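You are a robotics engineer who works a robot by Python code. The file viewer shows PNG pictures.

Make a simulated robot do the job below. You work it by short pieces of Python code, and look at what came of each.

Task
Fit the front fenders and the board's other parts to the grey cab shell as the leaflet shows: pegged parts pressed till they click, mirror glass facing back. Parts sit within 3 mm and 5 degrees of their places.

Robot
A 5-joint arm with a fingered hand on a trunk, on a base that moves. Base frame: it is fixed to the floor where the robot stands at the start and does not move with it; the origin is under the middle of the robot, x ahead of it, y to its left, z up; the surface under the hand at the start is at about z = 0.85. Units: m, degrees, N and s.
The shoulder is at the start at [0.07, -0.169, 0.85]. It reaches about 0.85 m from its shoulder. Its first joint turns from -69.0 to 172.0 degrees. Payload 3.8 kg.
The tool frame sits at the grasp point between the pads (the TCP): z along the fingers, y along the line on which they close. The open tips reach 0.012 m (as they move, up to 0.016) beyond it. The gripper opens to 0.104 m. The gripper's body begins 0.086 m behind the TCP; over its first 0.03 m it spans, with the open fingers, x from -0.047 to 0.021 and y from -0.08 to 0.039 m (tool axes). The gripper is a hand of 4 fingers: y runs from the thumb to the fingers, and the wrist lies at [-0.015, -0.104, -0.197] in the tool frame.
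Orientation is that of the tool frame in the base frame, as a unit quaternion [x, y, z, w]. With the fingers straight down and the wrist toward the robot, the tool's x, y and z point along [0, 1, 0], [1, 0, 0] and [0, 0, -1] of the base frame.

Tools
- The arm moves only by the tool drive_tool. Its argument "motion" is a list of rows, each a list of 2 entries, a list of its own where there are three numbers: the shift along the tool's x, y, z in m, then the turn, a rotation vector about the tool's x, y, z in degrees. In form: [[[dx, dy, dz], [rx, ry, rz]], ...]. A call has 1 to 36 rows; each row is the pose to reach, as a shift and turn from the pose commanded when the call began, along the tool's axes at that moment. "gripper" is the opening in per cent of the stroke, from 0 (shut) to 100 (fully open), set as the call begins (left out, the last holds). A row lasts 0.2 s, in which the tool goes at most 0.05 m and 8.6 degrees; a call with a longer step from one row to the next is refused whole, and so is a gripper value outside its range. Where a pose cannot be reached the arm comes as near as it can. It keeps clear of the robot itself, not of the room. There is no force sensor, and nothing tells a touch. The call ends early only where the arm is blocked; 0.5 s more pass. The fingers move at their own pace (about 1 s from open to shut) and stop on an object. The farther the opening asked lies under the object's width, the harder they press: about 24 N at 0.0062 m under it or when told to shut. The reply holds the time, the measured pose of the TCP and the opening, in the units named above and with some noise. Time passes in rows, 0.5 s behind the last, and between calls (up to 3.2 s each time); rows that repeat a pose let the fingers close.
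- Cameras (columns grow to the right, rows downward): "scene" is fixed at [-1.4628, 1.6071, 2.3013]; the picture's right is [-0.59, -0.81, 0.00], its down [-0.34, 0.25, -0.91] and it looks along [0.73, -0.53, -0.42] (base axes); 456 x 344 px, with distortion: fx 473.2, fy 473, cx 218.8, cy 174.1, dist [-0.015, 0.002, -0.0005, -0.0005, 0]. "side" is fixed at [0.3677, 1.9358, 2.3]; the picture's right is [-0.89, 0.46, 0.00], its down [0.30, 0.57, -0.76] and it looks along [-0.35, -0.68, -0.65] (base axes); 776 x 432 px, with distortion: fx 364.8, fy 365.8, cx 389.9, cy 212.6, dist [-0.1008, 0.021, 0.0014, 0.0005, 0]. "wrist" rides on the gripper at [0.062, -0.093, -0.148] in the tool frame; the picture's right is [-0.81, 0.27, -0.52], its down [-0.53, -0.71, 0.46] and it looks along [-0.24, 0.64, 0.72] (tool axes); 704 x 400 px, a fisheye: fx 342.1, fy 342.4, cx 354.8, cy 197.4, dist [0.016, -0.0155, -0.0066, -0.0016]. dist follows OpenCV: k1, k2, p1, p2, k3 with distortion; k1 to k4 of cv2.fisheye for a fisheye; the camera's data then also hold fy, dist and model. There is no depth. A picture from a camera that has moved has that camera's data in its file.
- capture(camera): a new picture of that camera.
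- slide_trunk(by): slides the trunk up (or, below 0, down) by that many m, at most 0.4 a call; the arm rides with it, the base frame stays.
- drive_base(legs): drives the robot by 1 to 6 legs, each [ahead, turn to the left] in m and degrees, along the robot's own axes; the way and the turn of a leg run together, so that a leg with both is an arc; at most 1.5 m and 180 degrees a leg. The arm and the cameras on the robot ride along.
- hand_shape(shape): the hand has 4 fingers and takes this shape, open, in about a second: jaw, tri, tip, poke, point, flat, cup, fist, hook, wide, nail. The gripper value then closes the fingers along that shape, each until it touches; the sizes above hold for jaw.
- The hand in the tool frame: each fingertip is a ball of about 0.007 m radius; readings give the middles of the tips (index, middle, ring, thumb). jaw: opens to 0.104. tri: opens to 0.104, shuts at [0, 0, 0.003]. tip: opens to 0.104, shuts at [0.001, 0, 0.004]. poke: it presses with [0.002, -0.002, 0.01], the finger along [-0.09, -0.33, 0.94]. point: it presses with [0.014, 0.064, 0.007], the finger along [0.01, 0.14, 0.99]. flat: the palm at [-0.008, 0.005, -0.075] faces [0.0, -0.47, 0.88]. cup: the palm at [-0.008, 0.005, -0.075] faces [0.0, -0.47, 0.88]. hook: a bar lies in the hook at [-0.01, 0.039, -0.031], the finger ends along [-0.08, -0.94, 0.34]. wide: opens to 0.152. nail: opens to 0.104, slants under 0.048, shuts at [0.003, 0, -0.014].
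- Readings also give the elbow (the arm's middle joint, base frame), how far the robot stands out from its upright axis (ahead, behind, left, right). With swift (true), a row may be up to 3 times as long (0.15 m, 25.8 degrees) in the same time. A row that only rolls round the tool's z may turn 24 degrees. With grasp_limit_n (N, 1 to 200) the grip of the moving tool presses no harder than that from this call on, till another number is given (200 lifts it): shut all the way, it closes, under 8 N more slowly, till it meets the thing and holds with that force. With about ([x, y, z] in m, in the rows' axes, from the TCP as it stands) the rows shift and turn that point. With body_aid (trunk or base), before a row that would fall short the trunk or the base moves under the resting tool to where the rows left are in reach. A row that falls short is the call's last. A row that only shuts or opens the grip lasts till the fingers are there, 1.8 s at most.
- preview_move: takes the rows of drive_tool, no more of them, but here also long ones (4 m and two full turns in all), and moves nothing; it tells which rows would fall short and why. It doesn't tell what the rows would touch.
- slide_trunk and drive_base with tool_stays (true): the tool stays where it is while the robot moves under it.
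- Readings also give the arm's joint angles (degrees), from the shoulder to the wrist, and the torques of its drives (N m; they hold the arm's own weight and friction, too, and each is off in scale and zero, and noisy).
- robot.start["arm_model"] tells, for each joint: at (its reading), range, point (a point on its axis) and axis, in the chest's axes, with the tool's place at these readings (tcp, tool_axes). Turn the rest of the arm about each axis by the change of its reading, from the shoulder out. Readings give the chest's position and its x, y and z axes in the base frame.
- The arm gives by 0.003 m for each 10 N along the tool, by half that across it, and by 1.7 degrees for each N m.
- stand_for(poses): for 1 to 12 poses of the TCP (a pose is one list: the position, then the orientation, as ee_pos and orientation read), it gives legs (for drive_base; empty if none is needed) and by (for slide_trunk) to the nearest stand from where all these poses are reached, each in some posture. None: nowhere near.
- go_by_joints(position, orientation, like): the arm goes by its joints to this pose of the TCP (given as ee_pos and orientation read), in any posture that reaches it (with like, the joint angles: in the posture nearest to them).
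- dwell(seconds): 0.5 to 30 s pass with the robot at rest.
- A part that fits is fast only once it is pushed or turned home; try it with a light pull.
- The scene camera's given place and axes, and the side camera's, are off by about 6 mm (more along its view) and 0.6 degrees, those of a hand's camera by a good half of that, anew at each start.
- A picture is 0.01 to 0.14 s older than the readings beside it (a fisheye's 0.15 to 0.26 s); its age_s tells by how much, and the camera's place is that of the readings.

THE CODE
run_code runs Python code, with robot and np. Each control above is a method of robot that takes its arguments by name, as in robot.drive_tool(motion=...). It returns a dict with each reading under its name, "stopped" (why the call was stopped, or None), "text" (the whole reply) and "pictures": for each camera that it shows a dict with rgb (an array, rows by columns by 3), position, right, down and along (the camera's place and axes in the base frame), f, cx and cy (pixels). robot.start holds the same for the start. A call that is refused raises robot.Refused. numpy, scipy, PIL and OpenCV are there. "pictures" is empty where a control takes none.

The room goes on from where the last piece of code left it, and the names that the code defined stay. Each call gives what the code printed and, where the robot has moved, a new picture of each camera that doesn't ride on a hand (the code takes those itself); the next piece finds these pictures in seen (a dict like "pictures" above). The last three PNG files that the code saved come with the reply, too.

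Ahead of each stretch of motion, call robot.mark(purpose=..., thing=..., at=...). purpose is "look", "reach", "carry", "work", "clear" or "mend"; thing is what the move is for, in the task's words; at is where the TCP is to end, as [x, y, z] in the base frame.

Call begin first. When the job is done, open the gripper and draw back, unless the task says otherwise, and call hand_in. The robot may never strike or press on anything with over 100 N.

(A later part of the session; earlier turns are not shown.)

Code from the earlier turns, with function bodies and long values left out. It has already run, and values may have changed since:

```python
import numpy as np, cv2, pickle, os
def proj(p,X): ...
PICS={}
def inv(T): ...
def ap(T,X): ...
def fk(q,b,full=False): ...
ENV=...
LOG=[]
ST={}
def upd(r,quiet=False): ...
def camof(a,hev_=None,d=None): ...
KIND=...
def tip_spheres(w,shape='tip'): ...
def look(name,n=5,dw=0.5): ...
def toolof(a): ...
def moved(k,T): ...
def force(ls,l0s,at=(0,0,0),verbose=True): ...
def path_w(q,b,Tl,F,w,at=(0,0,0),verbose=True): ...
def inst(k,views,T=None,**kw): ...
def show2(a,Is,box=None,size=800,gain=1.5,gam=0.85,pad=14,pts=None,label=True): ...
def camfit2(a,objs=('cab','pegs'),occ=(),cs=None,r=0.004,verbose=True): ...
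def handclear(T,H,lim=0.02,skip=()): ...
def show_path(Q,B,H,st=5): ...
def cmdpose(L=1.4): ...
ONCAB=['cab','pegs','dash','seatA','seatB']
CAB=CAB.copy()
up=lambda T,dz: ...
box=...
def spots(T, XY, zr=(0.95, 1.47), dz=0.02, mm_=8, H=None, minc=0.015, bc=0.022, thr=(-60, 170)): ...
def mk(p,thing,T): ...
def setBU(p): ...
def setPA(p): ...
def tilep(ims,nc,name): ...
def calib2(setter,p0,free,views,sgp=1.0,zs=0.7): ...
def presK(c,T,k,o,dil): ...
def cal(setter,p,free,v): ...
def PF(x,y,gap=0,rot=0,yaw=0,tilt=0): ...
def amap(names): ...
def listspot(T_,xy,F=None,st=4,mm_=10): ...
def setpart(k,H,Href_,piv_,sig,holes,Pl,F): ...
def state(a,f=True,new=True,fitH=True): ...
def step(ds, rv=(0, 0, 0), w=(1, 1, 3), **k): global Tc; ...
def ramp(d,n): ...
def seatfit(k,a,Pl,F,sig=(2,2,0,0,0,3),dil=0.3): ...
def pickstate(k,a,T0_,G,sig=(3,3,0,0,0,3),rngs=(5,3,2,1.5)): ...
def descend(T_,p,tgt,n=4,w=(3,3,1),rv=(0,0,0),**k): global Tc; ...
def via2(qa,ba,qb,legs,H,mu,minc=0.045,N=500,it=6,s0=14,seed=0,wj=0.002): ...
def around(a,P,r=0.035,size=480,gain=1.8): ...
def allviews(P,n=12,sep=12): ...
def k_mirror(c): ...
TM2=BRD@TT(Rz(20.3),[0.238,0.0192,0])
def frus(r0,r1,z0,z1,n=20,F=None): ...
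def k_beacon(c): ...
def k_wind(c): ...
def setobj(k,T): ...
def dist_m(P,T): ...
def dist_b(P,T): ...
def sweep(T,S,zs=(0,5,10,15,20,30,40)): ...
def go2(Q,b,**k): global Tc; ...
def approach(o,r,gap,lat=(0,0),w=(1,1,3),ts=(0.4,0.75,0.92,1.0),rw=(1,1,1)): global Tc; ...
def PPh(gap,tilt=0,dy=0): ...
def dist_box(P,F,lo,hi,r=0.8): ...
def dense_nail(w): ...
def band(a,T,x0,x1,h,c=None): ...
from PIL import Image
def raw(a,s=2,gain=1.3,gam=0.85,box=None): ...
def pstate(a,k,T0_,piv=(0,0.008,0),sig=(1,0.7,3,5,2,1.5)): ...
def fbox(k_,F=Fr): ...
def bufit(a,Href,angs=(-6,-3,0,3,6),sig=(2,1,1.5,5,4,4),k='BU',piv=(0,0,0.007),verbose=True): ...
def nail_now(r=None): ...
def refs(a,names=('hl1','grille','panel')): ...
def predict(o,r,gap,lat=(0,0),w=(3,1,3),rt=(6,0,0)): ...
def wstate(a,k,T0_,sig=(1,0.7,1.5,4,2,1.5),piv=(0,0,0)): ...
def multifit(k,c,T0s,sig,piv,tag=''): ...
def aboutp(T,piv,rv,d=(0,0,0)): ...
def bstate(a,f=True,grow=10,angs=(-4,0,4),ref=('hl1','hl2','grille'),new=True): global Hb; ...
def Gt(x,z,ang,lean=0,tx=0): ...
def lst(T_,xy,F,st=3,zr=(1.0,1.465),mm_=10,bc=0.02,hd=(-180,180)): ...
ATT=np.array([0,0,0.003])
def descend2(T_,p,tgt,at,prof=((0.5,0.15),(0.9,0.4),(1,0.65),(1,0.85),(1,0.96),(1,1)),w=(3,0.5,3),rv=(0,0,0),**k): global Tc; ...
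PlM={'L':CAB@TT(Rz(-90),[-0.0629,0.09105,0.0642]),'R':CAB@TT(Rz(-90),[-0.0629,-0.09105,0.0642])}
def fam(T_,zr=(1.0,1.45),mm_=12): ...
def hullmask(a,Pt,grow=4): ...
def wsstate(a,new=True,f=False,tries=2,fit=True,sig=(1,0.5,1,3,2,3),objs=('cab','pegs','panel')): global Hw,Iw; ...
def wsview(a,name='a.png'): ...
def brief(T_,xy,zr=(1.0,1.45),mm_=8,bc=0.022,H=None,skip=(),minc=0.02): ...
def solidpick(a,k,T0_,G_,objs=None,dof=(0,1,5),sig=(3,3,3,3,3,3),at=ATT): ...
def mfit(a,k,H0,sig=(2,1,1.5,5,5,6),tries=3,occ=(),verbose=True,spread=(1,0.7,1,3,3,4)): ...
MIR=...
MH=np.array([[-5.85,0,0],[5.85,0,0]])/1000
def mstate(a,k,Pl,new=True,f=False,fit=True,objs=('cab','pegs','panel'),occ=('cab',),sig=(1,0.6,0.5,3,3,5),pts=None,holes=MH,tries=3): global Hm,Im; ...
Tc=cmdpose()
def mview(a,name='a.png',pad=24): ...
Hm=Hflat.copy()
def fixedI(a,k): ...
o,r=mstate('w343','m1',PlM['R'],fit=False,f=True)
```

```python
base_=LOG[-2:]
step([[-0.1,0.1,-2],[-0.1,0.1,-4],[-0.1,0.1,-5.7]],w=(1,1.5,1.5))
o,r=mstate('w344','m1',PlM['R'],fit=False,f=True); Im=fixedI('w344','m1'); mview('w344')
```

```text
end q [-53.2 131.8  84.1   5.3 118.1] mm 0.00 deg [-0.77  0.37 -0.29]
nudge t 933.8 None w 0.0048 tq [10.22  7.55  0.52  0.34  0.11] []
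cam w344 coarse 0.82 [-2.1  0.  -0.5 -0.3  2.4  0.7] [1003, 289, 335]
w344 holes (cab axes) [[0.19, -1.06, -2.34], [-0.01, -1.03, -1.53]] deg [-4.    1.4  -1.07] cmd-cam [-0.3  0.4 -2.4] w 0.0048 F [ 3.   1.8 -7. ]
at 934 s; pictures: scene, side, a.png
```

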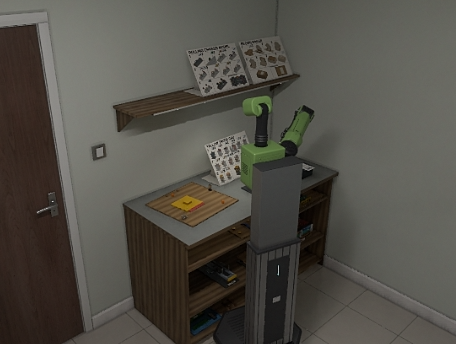

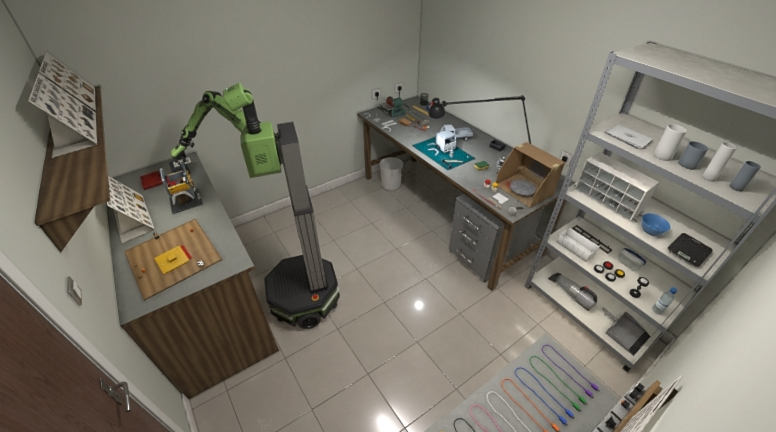

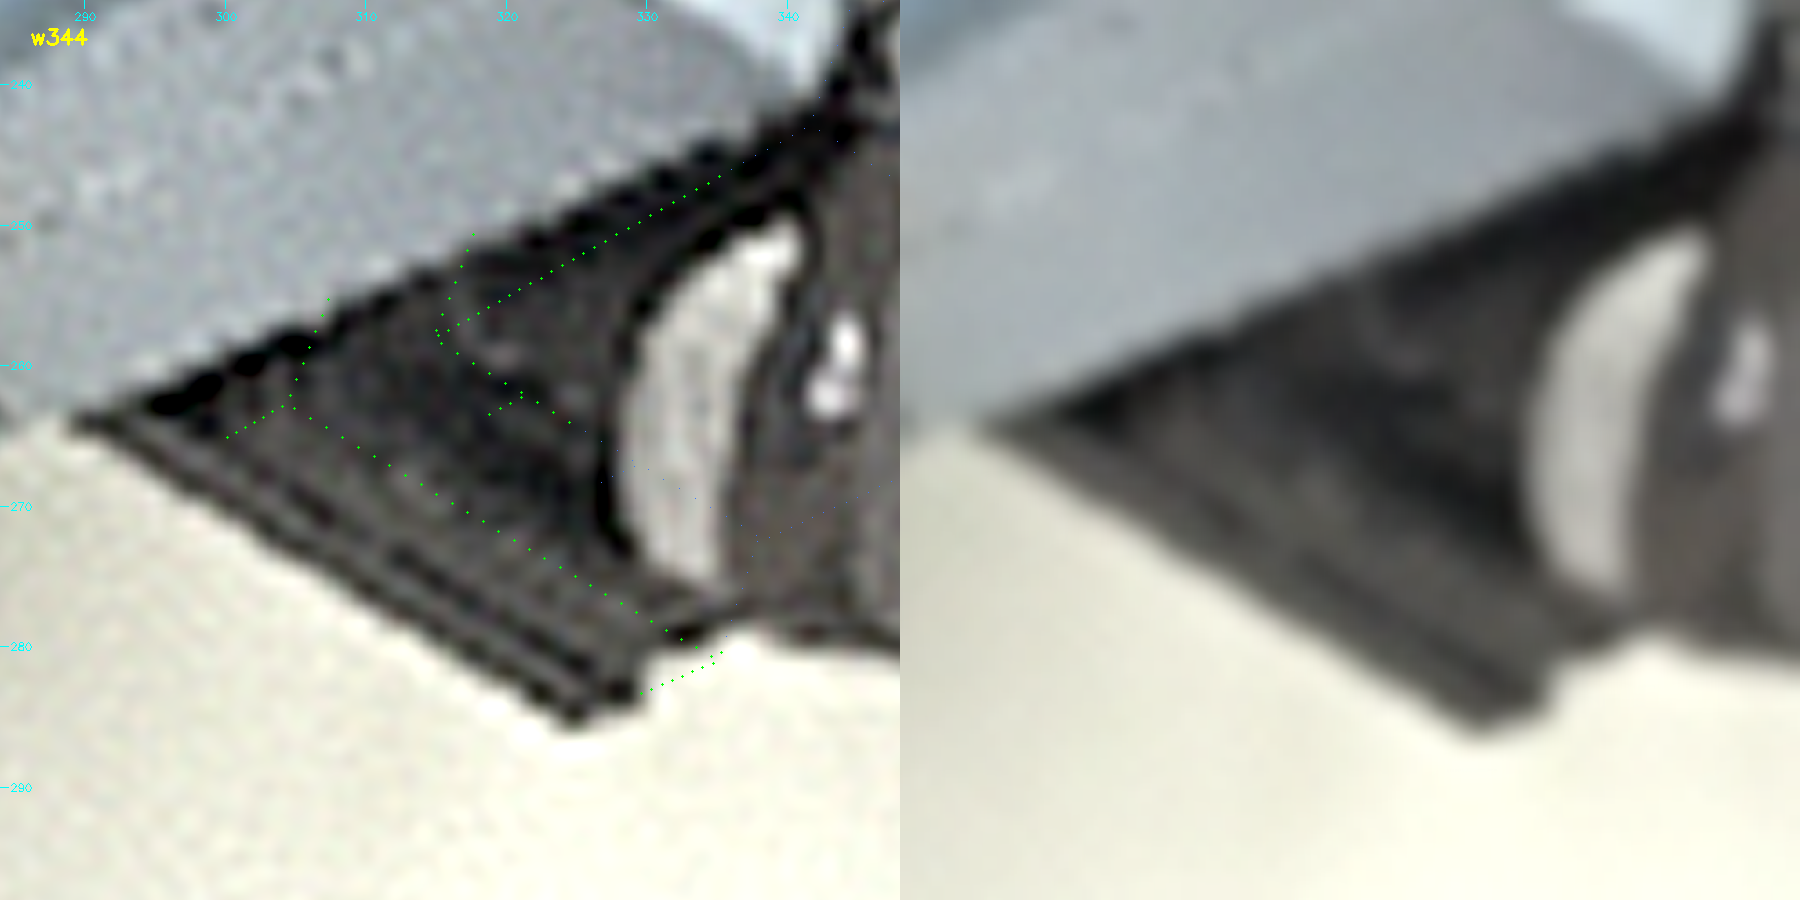

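```python
def mview2(a,k,Pl,name='a.png',pad=32):
    c=camof(a); u=proj(c,Pl[:3,3][None])[0]; bx=(int(u[0]-pad),int(u[1]-pad),int(u[0]+pad),int(u[1]+pad))
    I=inst(k,[a],Pl,hand=False,sp=0.0007,occ=[dict(kind='cab',mirror=None,T=CAB)])
    tilep([show2(a,[I],box=bx,size=900,gain=2.6),raw(a,s=900/(bx[2]-bx[0]),gain=2.6,box=bx)],2,name)
step([[0,0.3,-1.5],[0,0.5,-3.0]],w=(1,1.5,1.5))
o,r=mstate('w345','m1',PlM['R'],fit=False,f=True); mview2('w345','m1',PlM['R'])
```

```text
end q [-53.7 132.2  84.3   4.5 118.3] mm 0.00 deg [-0.38  0.19 -0.15]
nudge t 935.0 None w 0.0047 tq [8.76 6.65 1.78 0.56 0.07] []
cam w345 coarse 0.82 [-0.8 -0.1 -0.8 -1.2  0.1  0.7] [1004, 278, 338]
w345 holes (cab axes) [[0.49, -1.14, -2.9], [0.25, -1.1, -1.98]] deg [-4.49  1.39 -1.25] cmd-cam [-0.5  0.9 -4.9] w 0.0047 F [  3.   2. -11.]
at 935 s; pictures: scene, side, a.png
```

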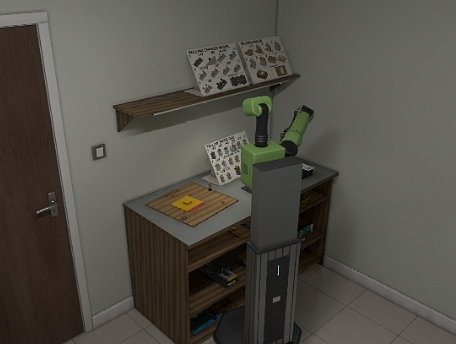

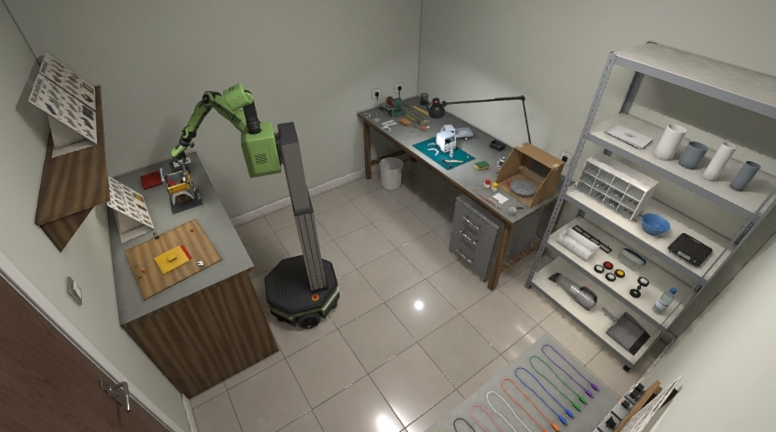

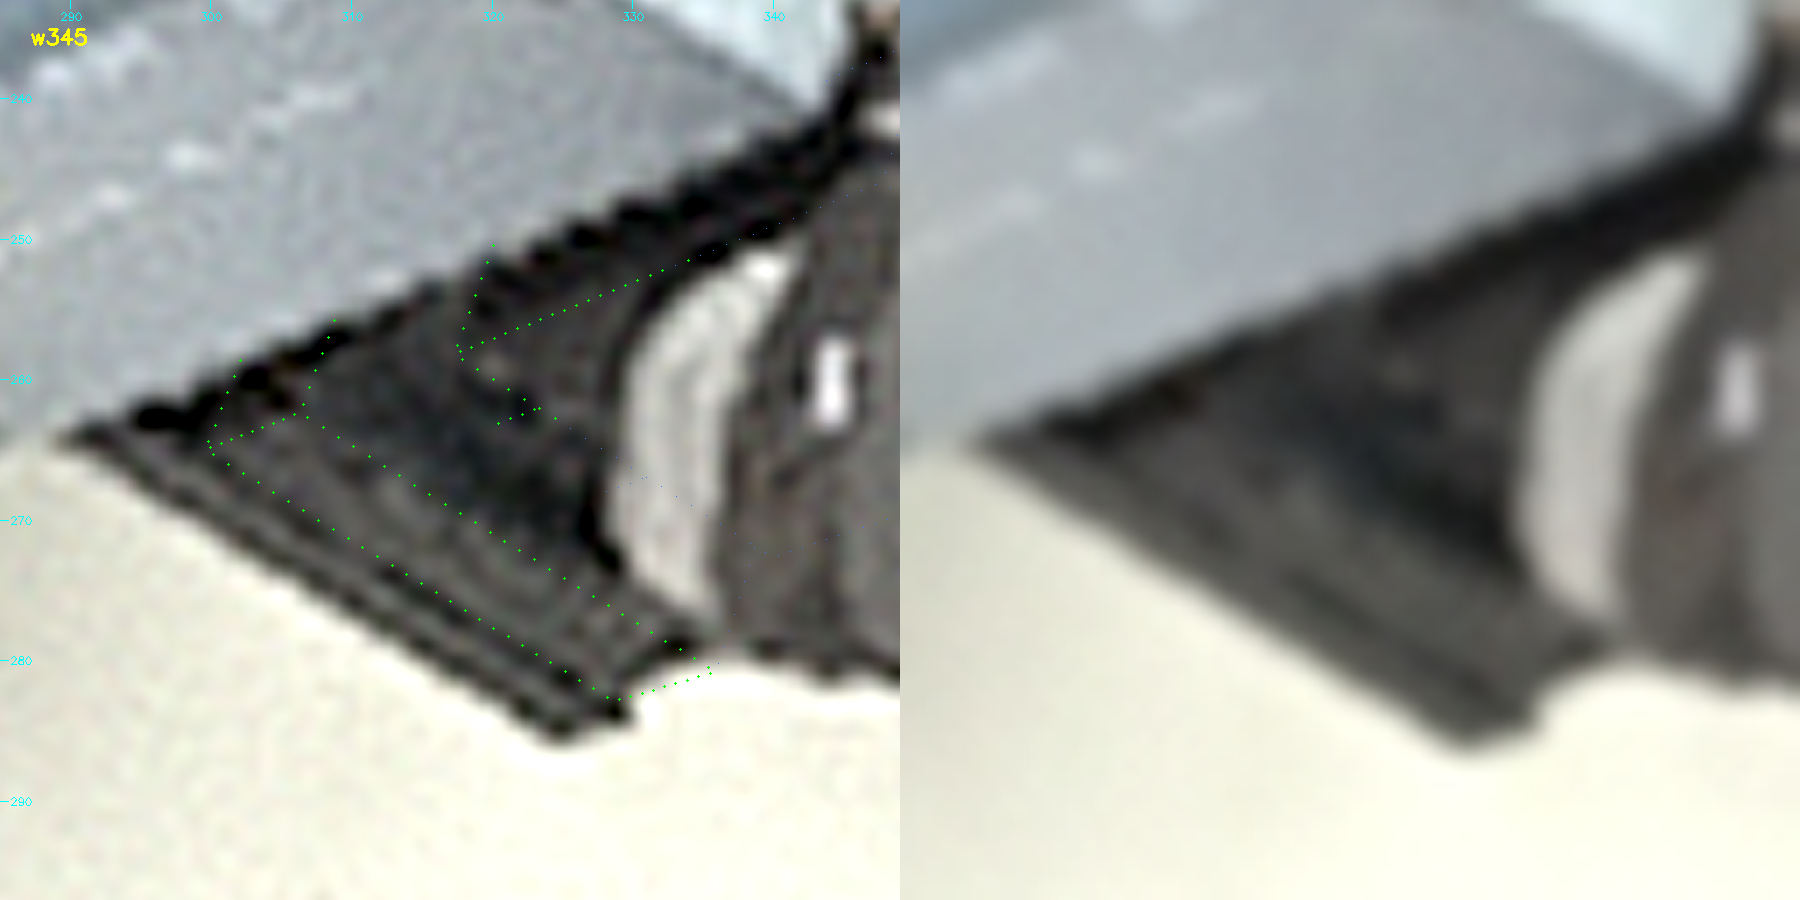

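```python
step([[0,0.2,-2.2],[0,0.2,-2.2]],w=(1,1.5,1.5))
print(force(LOG[-1:],base_,ATT,verbose=False).round(1))
step([[0,-0.3,3],[0,-0.6,6.5],[0,-0.8,9],[0,-0.8,11]],w=(1,1.5,1.5))
o,r=mstate('w346','m1',PlM['R'],fit=False,f=True); mview2('w346','m1',PlM['R'])
```

```text
end q [-54.1 132.4  84.4   4.  118.5] mm 0.00 deg [-0.28  0.14 -0.11]
nudge t 935.9 None w 0.0044 tq [6.4  7.3  2.55 1.02 0.19] []
[  6.4   3.5 -16.6]
end q [-52.3 131.2  83.7   6.9 117.7] mm 0.00 deg [ 1.5  -0.66  0.56]
nudge t 937.0 None w 0.004 tq [16.51  8.8  -1.19 -0.29  0.17] []
cam w346 coarse 0.82 [-1.2 -0.9 -0.4 -0.5  0.6 -0.6] [1029, 289, 339]
w346 holes (cab axes) [[-0.08, -1.35, -0.89], [-0.22, -1.33, -0.28]] deg [-2.98  1.41 -0.69] cmd-cam [-0.3  0.7  2.1] w 0.0038 F [-0.1  1.2  5.7]
at 937 s; pictures: scene, side, a.png
```

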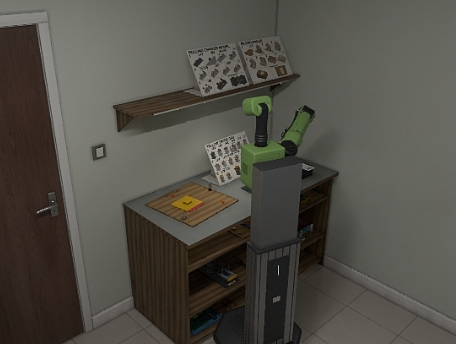

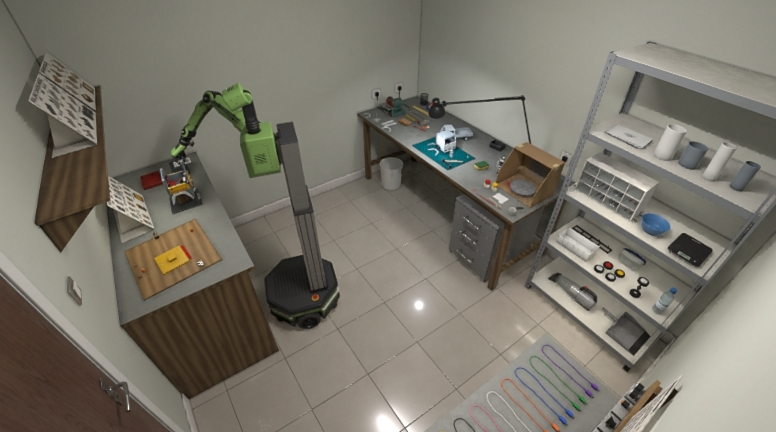

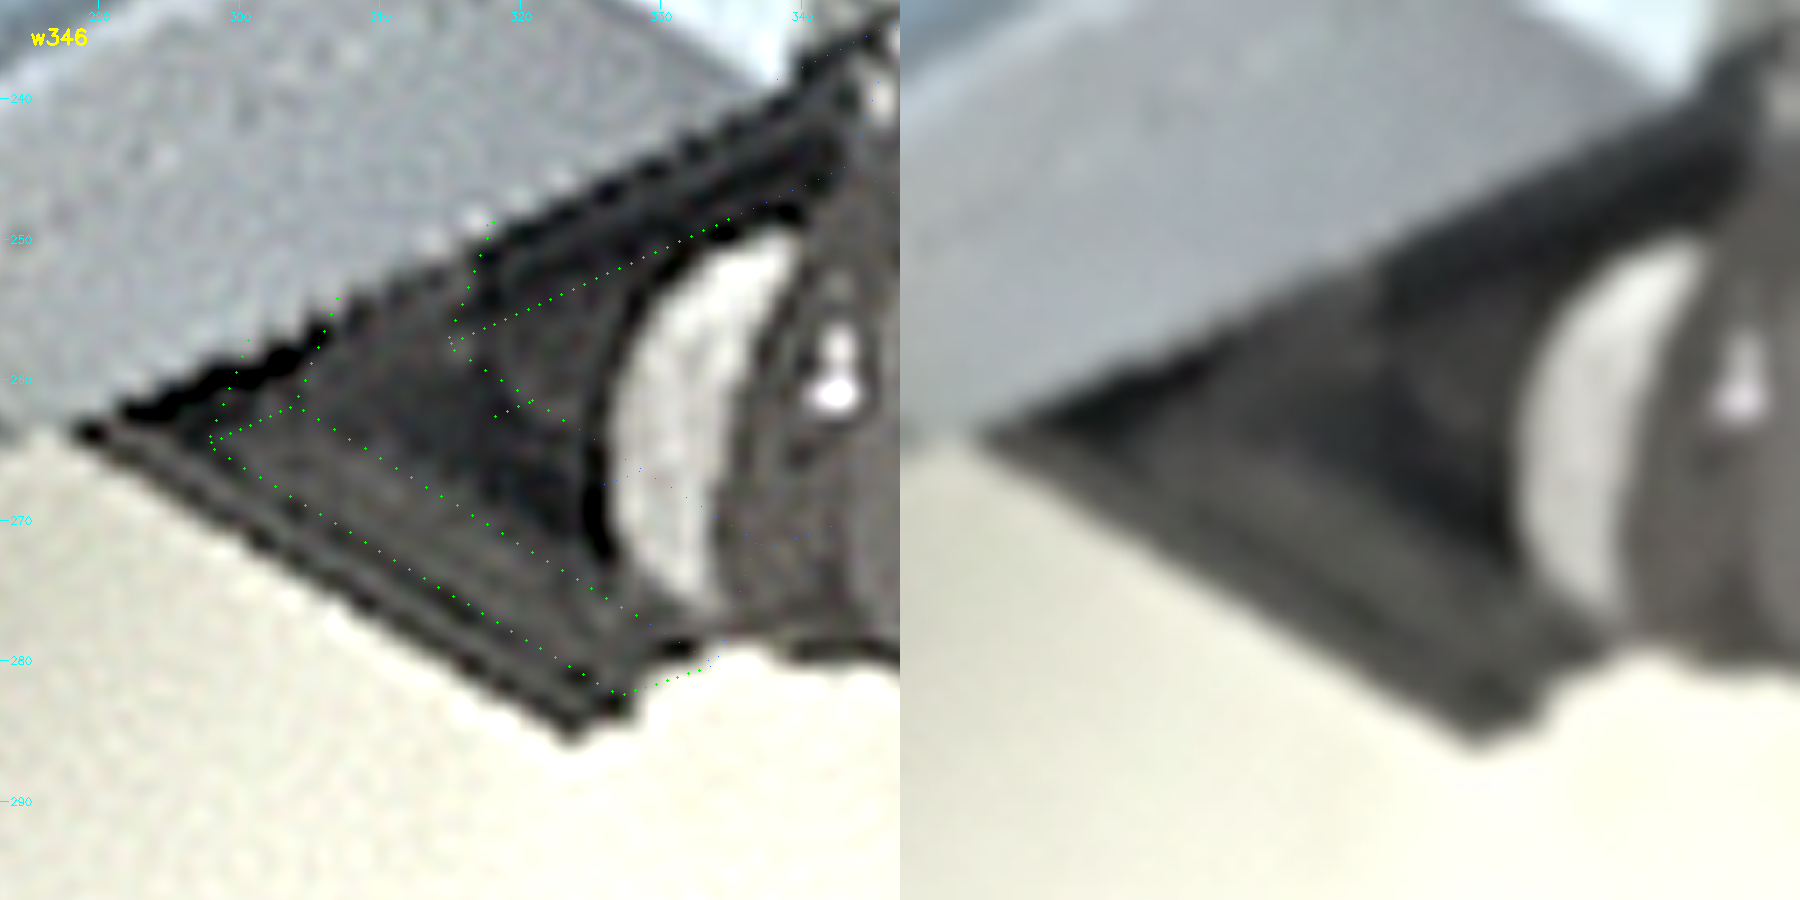

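```python
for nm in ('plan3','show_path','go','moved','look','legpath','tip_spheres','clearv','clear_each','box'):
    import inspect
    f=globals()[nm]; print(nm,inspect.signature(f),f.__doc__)
Ht=tip_spheres(0.02,'tip') if True else None
Tn=toolof('w346')
for dz in (0,10,20,40,60): print(dz,handclear(up(Tn,dz),Ht))
print(ENV['c_brkR'],ENV['p_m2'])
```

```text
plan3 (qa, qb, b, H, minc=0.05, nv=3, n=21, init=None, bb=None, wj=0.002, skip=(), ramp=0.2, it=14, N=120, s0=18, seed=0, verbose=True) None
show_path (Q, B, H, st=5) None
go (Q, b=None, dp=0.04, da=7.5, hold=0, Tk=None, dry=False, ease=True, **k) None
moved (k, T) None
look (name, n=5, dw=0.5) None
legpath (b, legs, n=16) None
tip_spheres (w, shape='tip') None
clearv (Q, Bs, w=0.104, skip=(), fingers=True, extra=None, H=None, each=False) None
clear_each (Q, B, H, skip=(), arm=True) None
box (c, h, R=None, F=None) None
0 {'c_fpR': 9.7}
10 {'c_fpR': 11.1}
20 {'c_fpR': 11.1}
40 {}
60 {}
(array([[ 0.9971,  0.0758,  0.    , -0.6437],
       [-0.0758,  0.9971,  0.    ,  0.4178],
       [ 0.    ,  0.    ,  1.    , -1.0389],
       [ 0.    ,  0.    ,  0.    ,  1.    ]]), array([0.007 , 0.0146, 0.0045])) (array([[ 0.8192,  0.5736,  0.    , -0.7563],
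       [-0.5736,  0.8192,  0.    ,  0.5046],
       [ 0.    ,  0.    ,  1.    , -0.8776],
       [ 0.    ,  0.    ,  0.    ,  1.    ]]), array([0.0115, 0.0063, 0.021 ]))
at 937 s; pictures: none, as the robot has not moved
```

```python
mk('clear','right mirror',up(Tc,50))
step([[0,0,-1.5],[0,0,-2],[0,0,-2]],w=(1,1.5,1.5),gripper=20)
print(ST['r']['gripper_width'])
step([[0,-0.5,6],[0,-1.5,20],[0,-3,38],[0,-4,52]],w=(1,1,1))
look('w347'); camfit2('w347',['cab','pegs','panel'],occ=('cab',)); mview2('w347','m1',PlM['R'],pad=36)
```

```text
end q [-52.6 131.4  83.8   6.4 117.9] mm 0.00 deg [-0.28  0.13 -0.11]
nudge t 938.5 None w 0.0198 tq [13.04  7.56 -1.52 -0.24  0.08] []
0.0198
end q [-45.7 127.4  78.8  20.7 114.9] mm 0.01 deg [ 5.84 -2.5   4.05]
nudge t 939.8 None w 0.0218 tq [12.39  9.62 -1.93 -0.03  0.1 ] []
cam w347 coarse 0.76 [-1.9  0.5  0.2 -0.4  1.3 -0.4] [1124, 390, 357]
at 940 s; pictures: scene, side, a.png
```

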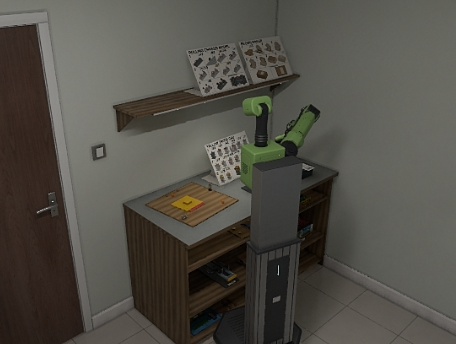

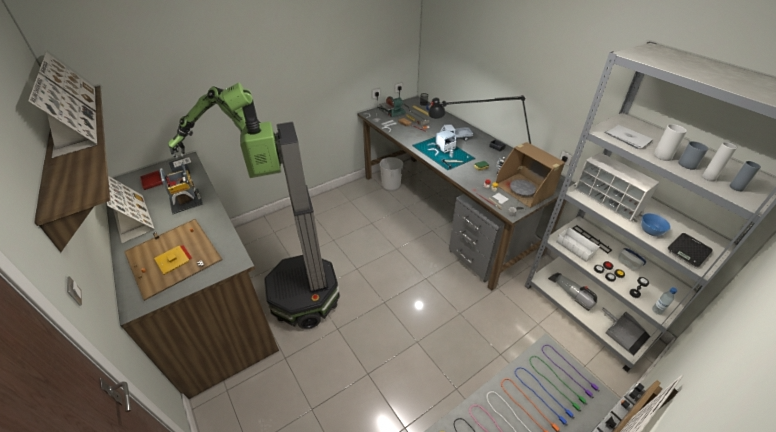

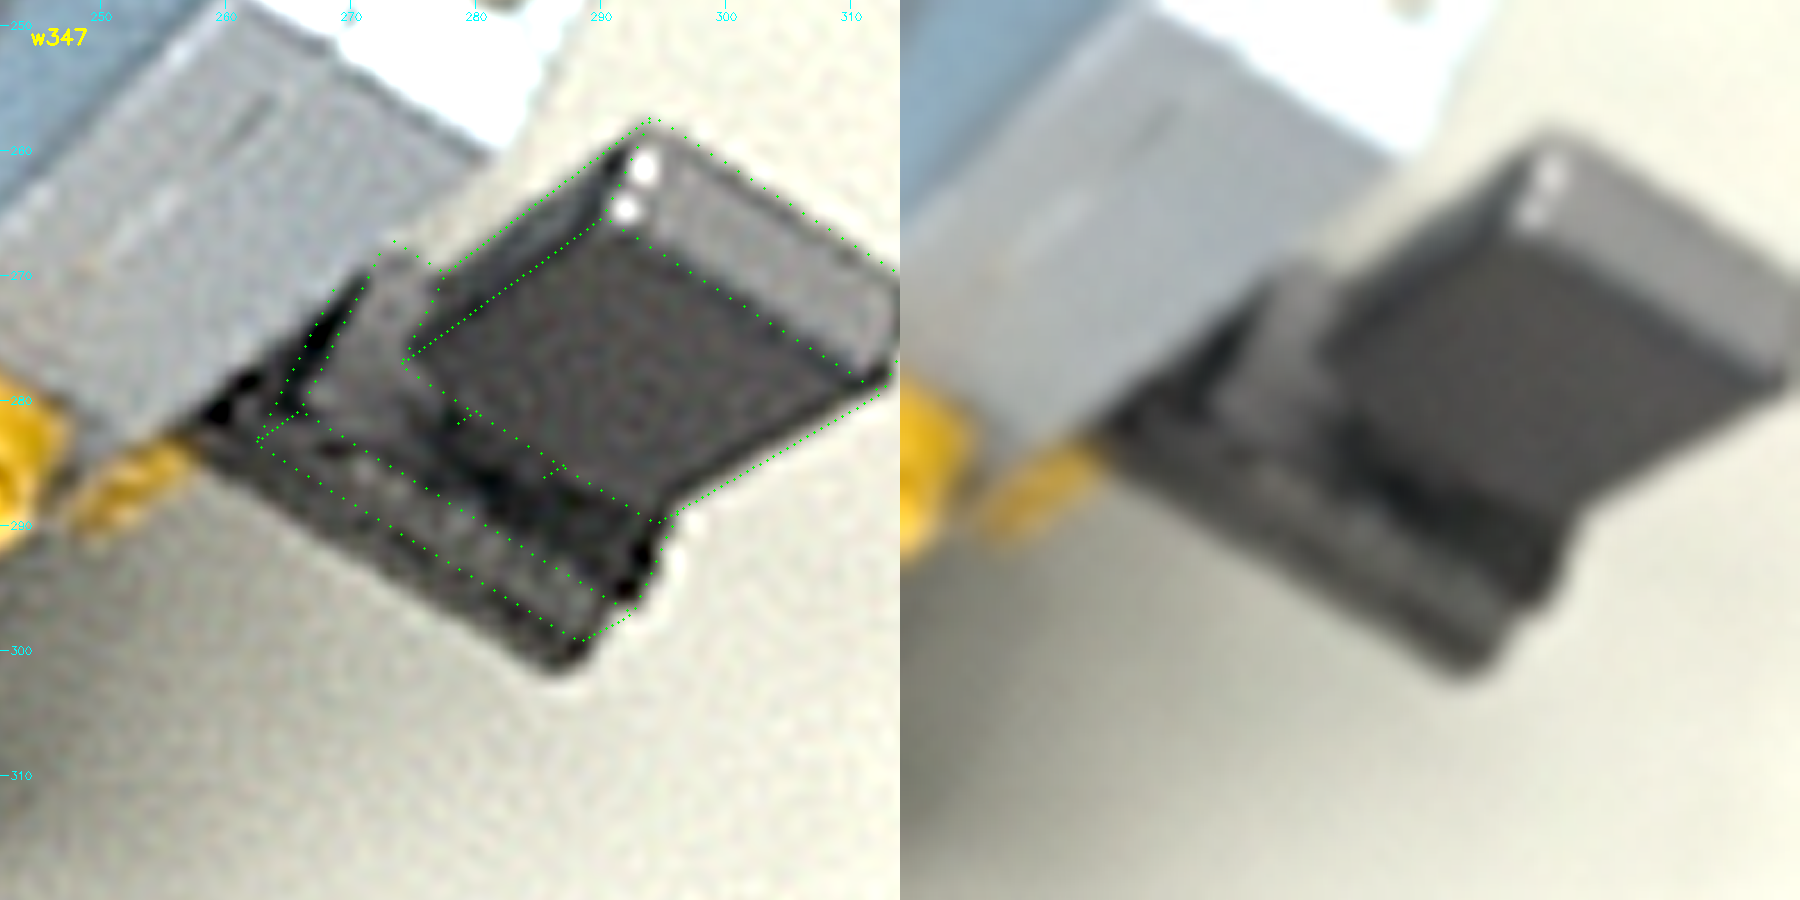

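```python
moved('m1',PlM['R']); ONCAB.append('m1'); ENV['a_m1']=box([0,0,0.021],[0.0115,0.0063,0.021],F=PlM['R'])
print(ENV['a_m1'])
xy=ST['b'][:2].copy(); print(ST['b'],ST['q'],ST['bb'])
for ang in (0,180):
  for lean in (-36,-30,-24,-18,-12,0,12,24):
    G_=Gt(0,31,ang,lean)
    print(ang,lean,'PICK',brief(TM2@G_,xy)); print('      PLACE',brief(PlM['L']@G_,xy))
Image.fromarray(PICS['w347']['rgb']).resize((1408,800),Image.LANCZOS).save('a.png')
```

```text
(array([[ 0.0758, -0.9971,  0.    , -0.4195],
       [ 0.9971,  0.0758,  0.    , -0.6437],
       [ 0.    ,  0.    ,  1.    , -1.0606],
       [ 0.    ,  0.    ,  0.    ,  1.    ]]), array([0.0115, 0.0063, 0.021 ]))
[ 0.1781  0.1757 -8.5976  1.3577] [-45.7 127.3  78.9  20.6 114.8] [ 0.1776  0.1751 -8.5976  1.3576]
0 -36 PICK [hd37 z1.01(1.01-1.23) m32 c33 q[-34, 114, 52, 78, 32]] 
      PLACE [hd10 z1.45(1.31-1.45) m23 c98 q[-12, 45, 121, -79, 15]] 
0 -30 PICK [hd38 z1.01(1.01-1.21) m28 c47 q[-38, 116, 46, 84, 35]] 
      PLACE [hd-3 z1.45(1.31-1.45) m28 c95 q[5, 23, 116, -80, -10]] 
0 -24 PICK [hd40 z1.01(1.01-1.19) m23 c64 q[-43, 116, 38, 91, 39]] 
      PLACE [hd-14 z1.45(1.31-1.45) m31 c92 q[14, 8, 109, -81, -25]] 
0 -18 PICK [hd44 z1.03(1.01-1.15) m17 c82 q[-49, 114, 30, 97, 40]] 
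      PLACE [hd-23 z1.39(1.31-1.45) m20 c90 q[25, -3, 107, -92, -33]] 
0 -12 PICK -
      PLACE -
0 0 PICK -
      PLACE [hd-3 z1.39(1.37-1.45) m16 c83 q[-49, 131, 112, -16, 125]] 
0 12 PICK -
      PLACE [hd-2 z1.37(1.27-1.45) m21 c79 q[-45, 123, 107, 0, 126]] 
0 24 PICK -
      PLACE [hd-3 z1.33(1.11-1.45) m27 c73 q[-39, 118, 101, 16, 130]] 
180 -36 PICK [hd60 z1.27(1.23-1.29) m16 c87 q[29, 56, 34, -99, 58]] 
      PLACE -
180 -30 PICK [hd57 z1.31(1.25-1.33) m22 c87 q[28, 52, 35, -93, 63]] 
      PLACE -
180 -24 PICK [hd53 z1.33(1.25-1.37) m24 c88 q[27, 48, 41, -91, 68]] 
      PLACE -
180 -18 PICK [hd51 z1.37(1.25-1.41) m27 c88 q[26, 45, 39, -83, 73]] 
      PLACE -
180 -12 PICK [hd47 z1.37(1.23-1.43) m32 c89 q[24, 43, 48, -83, 76]] 
      PLACE -
180 0 PICK [hd42 z1.39(1.19-1.45) m40 c91 q[19, 39, 56, -75, 84]] 
      PLACE -
180 12 PICK [hd40 z1.41(1.13-1.45) m49 c89 q[13, 38, 61, -64, 93]] 
      PLACE -
180 24 PICK [hd38 z1.39(1.17-1.45) m57 c88 q[6, 39, 71, -58, 103]] 
      PLACE -
Traceback (most recent call last):
  File "code739", line 8, in <module>
    Image.fromarray(PICS['w347']['rgb']).resize((1408,800),Image.LANCZOS).save('a.png')
    ~~~~~~~~~~~~~~~^^^^^^^^^^^^^^^^^^^^^
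TypeError: Cannot handle this data type: (1, 1, 3), <f4
at 940 s; pictures: none, as the robot has not moved
```

```python
for lean in (-24,-27,-30):
    G_=Gt(0,31,0,lean); print(lean,'pick'); _=lst(TM2@G_,xy,TM2,st=2,hd=(20,60)); print('place'); _=lst(PlM['L']@G_,xy,CAB,st=1,hd=(-30,20))
raw('w347',s=2).save('a.png') if hasattr(raw('w347',s=2),'save') else print(type(raw('w347',s=2)))
```

```text
-24 pick
    [-53.  92.  31.  85.  24.] [56.08  1.18] m [13.] cons [0.81 0.32 0.49] sing [0.089]
    [-51. 102.  39.  82.  28.] [48.4   1.14] m [15.] cons [-0.83 -0.31 -0.47] sing [0.089]
    [-48. 108.  41.  83.  32.] [44.36  1.1 ] m [18.] cons [-0.83 -0.31 -0.46] sing [0.084]
    [-46. 112.  41.  86.  35.] [41.95  1.06] m [20.] cons [-0.83 -0.31 -0.46] sing [0.079]
    [-43. 115.  39.  89.  38.] [40.69  1.02] m [23.] cons [-0.83 -0.33 -0.46] sing [0.074]
place
    [ 12.   9. 108. -78. -24.] [-13.11   1.46] m [32.] cons [ 0.74 -0.26  0.62] sing [0.067]
    [ 14.   8. 110. -81. -25.] [-13.66   1.44] m [31.] cons [ 0.74 -0.28  0.62] sing [0.067]
    [ 16.   8. 111. -85. -26.] [-14.11   1.42] m [30.] cons [ 0.73 -0.29  0.62] sing [0.068]
    [ 18.   7. 113. -89. -27.] [-14.48   1.4 ] m [26.] cons [ 0.73 -0.3   0.62] sing [0.068]
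    [ 21.   7. 115. -93. -27.] [-14.78   1.38] m [22.] cons [ 0.72 -0.32  0.62] sing [0.069]
    [ 23.   7. 116. -96. -28.] [-15.03   1.36] m [19.] cons [ 0.72 -0.33  0.62] sing [0.069]
    [  26.    6.  117. -100.  -28.] [-15.23   1.34] m [15.] cons [ 0.72 -0.33  0.62] sing [0.07]
    [  28.    6.  118. -103.  -29.] [-15.38   1.32] m [12.] cons [ 0.72 -0.34  0.62] sing [0.071]
-27 pick
    [-52.  87.  29.  85.  20.] [59.03  1.2 ] m [14.] cons [0.79 0.3  0.53] sing [0.086]
    [-50.  98.  41.  79.  24.] [49.32  1.16] m [16.] cons [0.81 0.29 0.51] sing [0.088]
    [-47. 105.  44.  79.  28.] [44.67  1.12] m [19.] cons [-0.82 -0.28 -0.5 ] sing [0.086]
    [-45. 110.  45.  81.  31.] [41.75  1.08] m [21.] cons [-0.82 -0.28 -0.49] sing [0.082]
    [-42. 114.  44.  84.  34.] [39.98  1.04] m [24.] cons [-0.83 -0.29 -0.49] sing [0.077]
    [-40. 116.  42.  88.  37.] [39.18  1.  ] m [26.] cons [-0.81 -0.31 -0.5 ] sing [0.073]
place
    [  8.  16. 111. -77. -17.] [-7.49  1.46] m [33.] cons [ 0.78 -0.13  0.6 ] sing [0.063]
    [ 10.  15. 113. -81. -19.] [-8.58  1.44] m [31.] cons [ 0.78 -0.17  0.61] sing [0.064]
    [ 13.  14. 115. -85. -21.] [-9.45  1.42] m [29.] cons [ 0.77 -0.2   0.62] sing [0.064]
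    [ 15.  13. 116. -89. -22.] [-10.16   1.4 ] m [26.] cons [ 0.76 -0.22  0.62] sing [0.065]
    [ 18.  12. 118. -92. -23.] [-10.76   1.38] m [23.] cons [ 0.74 -0.25  0.62] sing [0.066]
    [ 20.  12. 119. -96. -24.] [-11.25   1.36] m [19.] cons [ 0.73 -0.26  0.62] sing [0.067]
    [ 23.  11. 120. -99. -25.] [-11.63   1.34] m [16.] cons [ 0.73 -0.28  0.63] sing [0.068]
    [  26.   11.  121. -103.  -26.] [-11.93   1.32] m [12.] cons [ 0.72 -0.3   0.63] sing [0.069]
-30 pick
    [-50.  89.  36.  80.  18.] [55.09  1.2 ] m [16.] cons [0.78 0.27 0.56] sing [0.085]
    [-48.  98.  44.  77.  22.] [47.78  1.16] m [18.] cons [0.79 0.26 0.54] sing [0.087]
    [-45. 105.  47.  77.  26.] [43.51  1.12] m [21.] cons [-0.81 -0.25 -0.53] sing [0.086]
    [-43. 109.  48.  78.  29.] [40.72  1.08] m [23.] cons [-0.82 -0.26 -0.52] sing [0.082]
    [-40. 113.  47.  81.  33.] [38.99  1.04] m [26.] cons [-0.81 -0.26 -0.52] sing [0.079]
    [-38. 116.  45.  85.  36.] [38.12  1.  ] m [28.] cons [-0.81 -0.28 -0.53] sing [0.075]
place
    [  2.  25. 115. -77.  -8.] [-1.4   1.46] m [29.] cons [0.84 0.04 0.56] sing [0.057]
    [  5.  23. 116. -81. -11.] [-3.23  1.44] m [28.] cons [ 0.82 -0.03  0.58] sing [0.059]
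    [  8.  21. 118. -84. -14.] [-4.65  1.42] m [26.] cons [ 0.8  -0.08  0.6 ] sing [0.06]
    [ 11.  20. 119. -88. -17.] [-5.81  1.4 ] m [25.] cons [ 0.78 -0.13  0.61] sing [0.061]
    [ 14.  18. 120. -92. -19.] [-6.72  1.38] m [23.] cons [ 0.77 -0.16  0.62] sing [0.062]
    [ 17.  17. 122. -96. -21.] [-7.47  1.36] m [19.] cons [ 0.76 -0.19  0.62] sing [0.063]
    [ 20.  16. 122. -99. -22.] [-8.08  1.34] m [16.] cons [ 0.75 -0.22  0.63] sing [0.065]
    [  23.   16.  123. -103.  -24.] [-8.56  1.32] m [12.] cons [ 0.73 -0.25  0.63] sing [0.066]
<class 'numpy.ndarray'>
at 940 s; pictures: none, as the robot has not moved
```

```python
Gm2=Gt(0,31,0,-27); Tp=TM2@Gm2
R_=spots(Tp,np.array([xy]),zr=(1.10,1.10),mm_=8); R_=R_[(R_[:,7]>20)&(R_[:,7]<60)]; print(R_.round(2)); qp=R_[0,:5]; bp=R_[0,5:9]
Ht=tip_spheres(0.022,'tip')
b0=ST['b'].copy(); q0=ST['q'].copy()
hs=np.linspace(b0[2],bp[2],11); B=np.array([[*b0[:2],h,b0[3]] for h in hs])
print('turn first'); show_path(np.tile(q0,(11,1)),B,Ht,1)
print('arm first'); Q=np.linspace(q0,qp,11); show_path(Q,np.tile(b0,(11,1)),Ht,1); show_path(np.tile(qp,(11,1)),B,Ht,1)
print('arm after'); show_path(Q,np.tile(B[-1],(11,1)),Ht,1)
```

```text
[[-45.83 108.21  44.85  80.39  30.12   0.18   0.18  42.69   1.1    0.  ]]
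turn first
[[-46.    127.     79.     21.    115.      0.672  -0.375   1.127   0.033]
 [-46.    127.     79.     21.    115.      0.719  -0.328   1.127   0.033]
 [-46.    127.     79.     21.    115.      0.762  -0.278   1.127   0.033]
 [-46.    127.     79.     21.    115.      0.8    -0.224   1.127   0.029]
 [-46.    127.     79.     21.    115.      0.834  -0.167   1.127   0.037]
 [-46.    127.     79.     21.    115.      0.862  -0.107   1.127   0.092]
 [-46.    127.     79.     21.    115.      0.884  -0.045   1.127   0.143]
 [-46.    127.     79.     21.    115.      0.901   0.019   1.127   0.125]
 [-46.    127.     79.     21.    115.      0.912   0.085   1.127   0.11 ]
 [-46.    127.     79.     21.    115.      0.917   0.151   1.127   0.096]
 [-46.    127.     79.     21.    115.      0.917   0.217   1.127   0.086]]
len 0.66 {'c_rear': 0.0292, 'c_rpL': 0.031, 'c_rpR': 0.0555, 'c_fpR': 0.0328, 'a_ws': 0.0413, 'a_m1': 0.0366} self 0.155 margin 20
arm first
[[-46.    127.     79.     21.    115.      0.672  -0.375   1.127   0.033]
 [-46.    125.     75.     27.    106.      0.659  -0.39    1.127   0.036]
 [-46.    123.     72.     33.     98.      0.645  -0.405   1.128   0.041]
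 [-46.    122.     69.     39.     89.      0.631  -0.42    1.129   0.051]
 [-46.    120.     65.     45.     81.      0.616  -0.433   1.131   0.066]
 [-46.    118.     62.     50.     72.      0.6    -0.446   1.133   0.083]
 [-46.    116.     58.     56.     64.      0.583  -0.458   1.135   0.101]
 [-46.    114.     55.     62.     56.      0.567  -0.468   1.138   0.121]
 [-46.    112.     52.     68.     47.      0.549  -0.477   1.141   0.14 ]
 [-46.    110.     48.     74.     39.      0.531  -0.485   1.144   0.16 ]
 [-46.    108.     45.     80.     30.      0.513  -0.491   1.148   0.18 ]]
len 0.20 {'c_fpR': 0.0333, 'a_ws': 0.045, 'a_m1': 0.0364} self 0.155 margin 20
[[-46.    108.     45.     80.     30.      0.513  -0.491   1.148   0.18 ]
 [-46.    108.     45.     80.     30.      0.571  -0.459   1.148   0.12 ]
 [-46.    108.     45.     80.     30.      0.626  -0.421   1.148   0.071]
 [-46.    108.     45.     80.     30.      0.678  -0.378   1.148   0.047]
 [-46.    108.     45.     80.     30.      0.725  -0.332   1.148   0.065]
 [-46.    108.     45.     80.     30.      0.768  -0.281   1.148   0.055]
 [-46.    108.     45.     80.     30.      0.807  -0.226   1.148   0.048]
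 [-46.    108.     45.     80.     30.      0.84   -0.168   1.148   0.07 ]
 [-46.    108.     45.     80.     30.      0.868  -0.108   1.148   0.114]
 [-46.    108.     45.     80.     30.      0.891  -0.045   1.148   0.099]
 [-46.    108.     45.     80.     30.      0.908   0.02    1.148   0.089]]
len 0.67 {'c_rear': 0.0516, 'c_rpL': 0.0476, 'c_rpR': 0.0574, 'c_fpR': 0.0474, 'a_ws': 0.0553, 'a_m1': 0.0566} self 0.181 margin 20
arm after
[[-46.    127.     79.     21.    115.      0.917   0.217   1.127   0.086]
 [-46.    125.     75.     27.    106.      0.92    0.197   1.127   0.082]
 [-46.    123.     72.     33.     98.      0.924   0.177   1.128   0.079]
 [-46.    122.     69.     39.     89.      0.926   0.156   1.129   0.077]
 [-46.    120.     65.     45.     81.      0.927   0.136   1.131   0.076]
 [-46.    118.     62.     50.     72.      0.927   0.116   1.133   0.076]
 [-46.    116.     58.     56.     64.      0.926   0.096   1.135   0.077]
 [-46.    114.     55.     62.     56.      0.924   0.076   1.138   0.079]
 [-46.    112.     52.     68.     47.      0.92    0.057   1.141   0.081]
 [-46.    110.     48.     74.     39.      0.915   0.038   1.144   0.085]
 [-46.    108.     45.     80.     30.      0.908   0.02    1.148   0.089]]
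len 0.20 {} self 0.155 margin 20
at 940 s; pictures: none, as the robot has not moved
```

```python
Qu=path_w(qp,bp,[up(Tp,d) for d in (15,30,45,55)],TM2,(1,1,1),at=ATT); qpre=Qu[-1]
Q=np.linspace(q0,qpre,15); show_path(Q,np.tile(b0,(15,1)),Ht,7); show_path(np.tile(qpre,(11,1)),B,Ht,5)
Bz=np.array([[*bp[:3],z] for z in np.linspace(b0[3],1.10,8)]); show_path(np.tile(qpre,(8,1)),Bz,Ht,7)
mk('reach','left mirror',fk(qpre,bp))
go2(Q,ST['bb'])
r_=upd(robot.drive_base(legs=[[0,float(bp[2]-ST['b'][2])]]),True); print(r_['stopped'],r_['text'][:200],ST['b'])
```

```text
end q [-43.1 110.9  38.6  89.8  34.2] mm 0.00 deg [1.82 0.89 1.19]
[[-46.    127.     79.     21.    115.      0.672  -0.375   1.127   0.033]
 [-44.    119.     59.     55.     74.      0.604  -0.448   1.16    0.099]
 [-43.    111.     39.     90.     34.      0.513  -0.491   1.203   0.2  ]]
len 0.22 {'c_fpR': 0.0333, 'a_ws': 0.045, 'a_m1': 0.0366} self 0.155 margin 20
[[-43.    111.     39.     90.     34.      0.513  -0.491   1.203   0.2  ]
 [-43.    111.     39.     90.     34.      0.769  -0.281   1.203   0.107]
 [-43.    111.     39.     90.     34.      0.908   0.02    1.203   0.037]]
len 0.67 {'shelf': 0.0319} self 0.178 margin 23
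[[-43.    111.     39.     90.     34.      0.908   0.02    1.203   0.037]
 [-43.    111.     39.     90.     34.      0.908   0.02    0.945   0.038]]
len 0.26 {'shelf': 0.0319, 'p_m2': 0.0378} self 0.178 margin 23
rows 11 t 942.8 None q [-43.1 110.7  38.7  89.8  33.9] w 0.0218 tq [ 7.84 12.75 -1.77  0.57  0.02] err [ 0.1  -0.2  -0.83] []
None t: 945.7
ee_pos: [0.9085, 0.0194, 1.203]
orientation: [-0.301, 0.926, 0.086, 0.209]
gripper_width: 0.0218
shape: tip
fingertips: [[-0.0006, 0.0182, 0.0033], [-0.0086, -0.0028, -0.0468], [-0.0248, -0.0 [ 0.1786  0.1754 42.7712  1.3577]
at 946 s; pictures: scene, side
```

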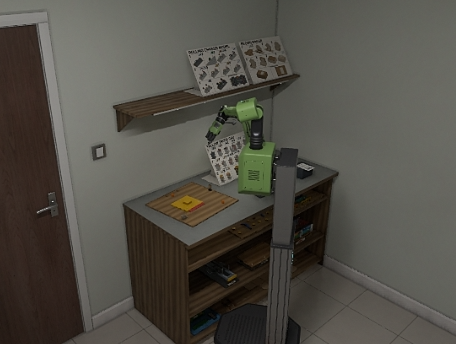

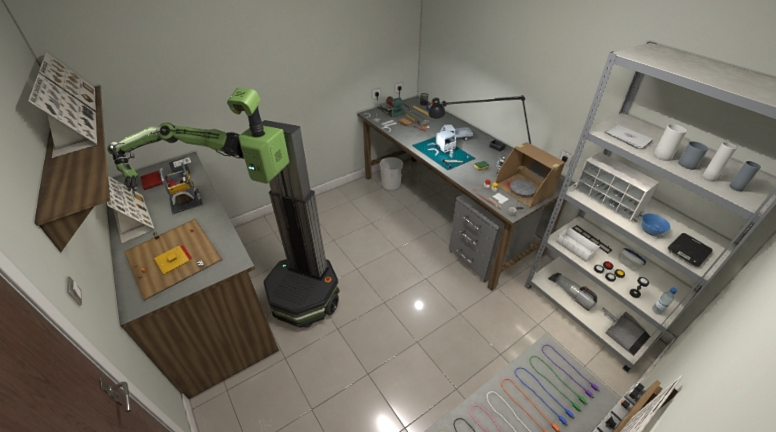

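```python
look('w348')
r_=upd(robot.slide_trunk(by=float(1.10-ST['b'][3])),True); print(r_['stopped'],ST['b'])
Tc=cmdpose(); ST['bb']=ST['b'].copy()
look('w349')
I2,p,r=solidpick('w349','m2',TM2,Gm2)
c=camof('w349'); u=proj(c,ap(TM2,[[0,0,0.02]]))[0]; bx=(int(u[0]-45),int(u[1]-45),int(u[0]+45),int(u[1]+45))
tilep([show2('w349',[I2],box=bx,size=800,gain=2.0),raw('w348',s=1.6)],2,'a.png')
```

```text
None [ 0.1793  0.1756 42.7347  1.0995]
w349 score 194 moved [ 0.14 -0.11  0.  ] [0.   0.   1.54] | tcp [-0.8 -1.9 86.7] deg [ 1.97  0.83 -0.26] tips [[-0.1, 16.3, 87.3], [-1.1, -20.7, 86.1]]
Traceback (most recent call last):
  File "code743", line 7, in <module>
    tilep([show2('w349',[I2],box=bx,size=800,gain=2.0),raw('w348',s=1.6)],2,'a.png')
           ~~~~~^^^^^^^^^^^^^^^^^^^^^^^^^^^^^^^^^^^^^^
  File "code573", line 3, in k_mirror
    c=mm(c); return [bx(-c['bl'],c['bl'],-c['bw'],c['bw'],0,c['bh']),bx(c['sx']-c['sl'],c['sx']+c['sl'],c['sy']-c['sw'],c['sy']+c['sw'],c['bh']-0.0005,c['h0']+0.0005),bx(c['hx']-c['hl'],c['hx']+c['hl'],c['y0'],c['y1'],c['h0'],c['h1'])]
                     ~~^^^^^^^^^^^^^^^^^^^^^^^^^^^^^^^^^^^^^^^^^^^^^
TypeError: 'tuple' object is not callable
at 950 s; pictures: scene, side
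```

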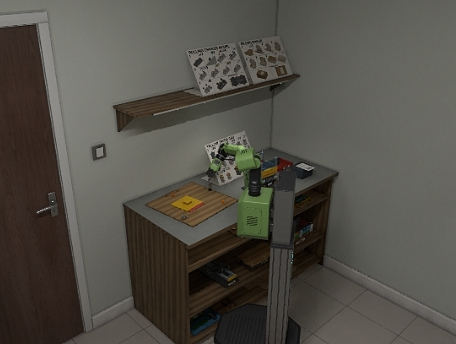

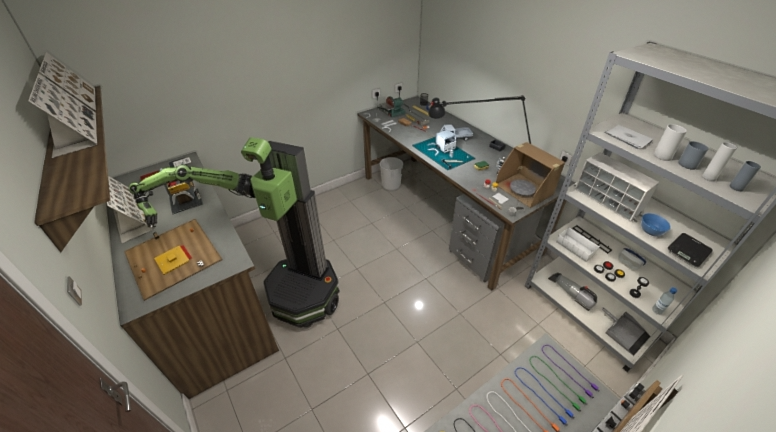

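```python
import linecache,gc,re
hits=[]
for k_,v_ in list(linecache.cache.items()):
    if k_.startswith('code') and len(v_)>2:
        for i_,l_ in enumerate(v_[2]):
            if re.search(r'(def bx\(|^bx\s*=\s*lambda|;\s*bx\s*=\s*lambda)',l_): hits.append((k_,i_)); print(k_,''.join(v_[2][i_:i_+4]))
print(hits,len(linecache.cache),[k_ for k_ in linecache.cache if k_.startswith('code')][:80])
import types
print([ (f.__code__.co_filename,f.__name__) for f in gc.get_objects() if isinstance(f,types.FunctionType) and f.__name__=='bx'])
print(KIND.keys())
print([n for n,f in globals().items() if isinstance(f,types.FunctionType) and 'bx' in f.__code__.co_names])
```

```text
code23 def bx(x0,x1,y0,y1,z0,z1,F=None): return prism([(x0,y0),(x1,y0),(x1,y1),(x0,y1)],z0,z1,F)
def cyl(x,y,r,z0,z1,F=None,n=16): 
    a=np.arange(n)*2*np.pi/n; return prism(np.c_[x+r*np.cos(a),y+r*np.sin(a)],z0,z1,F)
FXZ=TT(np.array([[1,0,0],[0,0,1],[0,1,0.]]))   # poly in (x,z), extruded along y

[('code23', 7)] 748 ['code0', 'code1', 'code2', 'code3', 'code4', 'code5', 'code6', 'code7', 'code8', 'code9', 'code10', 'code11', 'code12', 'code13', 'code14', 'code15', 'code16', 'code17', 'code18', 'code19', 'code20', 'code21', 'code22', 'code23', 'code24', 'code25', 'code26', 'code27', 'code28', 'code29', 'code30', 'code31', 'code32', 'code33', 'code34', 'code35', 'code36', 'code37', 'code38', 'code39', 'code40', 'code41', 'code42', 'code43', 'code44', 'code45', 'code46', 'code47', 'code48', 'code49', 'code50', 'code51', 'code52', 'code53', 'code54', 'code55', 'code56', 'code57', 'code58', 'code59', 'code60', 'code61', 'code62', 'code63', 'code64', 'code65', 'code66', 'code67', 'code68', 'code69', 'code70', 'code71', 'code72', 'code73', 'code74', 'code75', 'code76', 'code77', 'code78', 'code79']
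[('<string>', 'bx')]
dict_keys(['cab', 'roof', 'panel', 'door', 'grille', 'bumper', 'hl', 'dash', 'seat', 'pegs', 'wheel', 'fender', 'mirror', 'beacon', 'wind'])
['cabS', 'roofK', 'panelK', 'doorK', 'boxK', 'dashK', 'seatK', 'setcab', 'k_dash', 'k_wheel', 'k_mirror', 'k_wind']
at 950 s; pictures: none, as the robot has not moved
```

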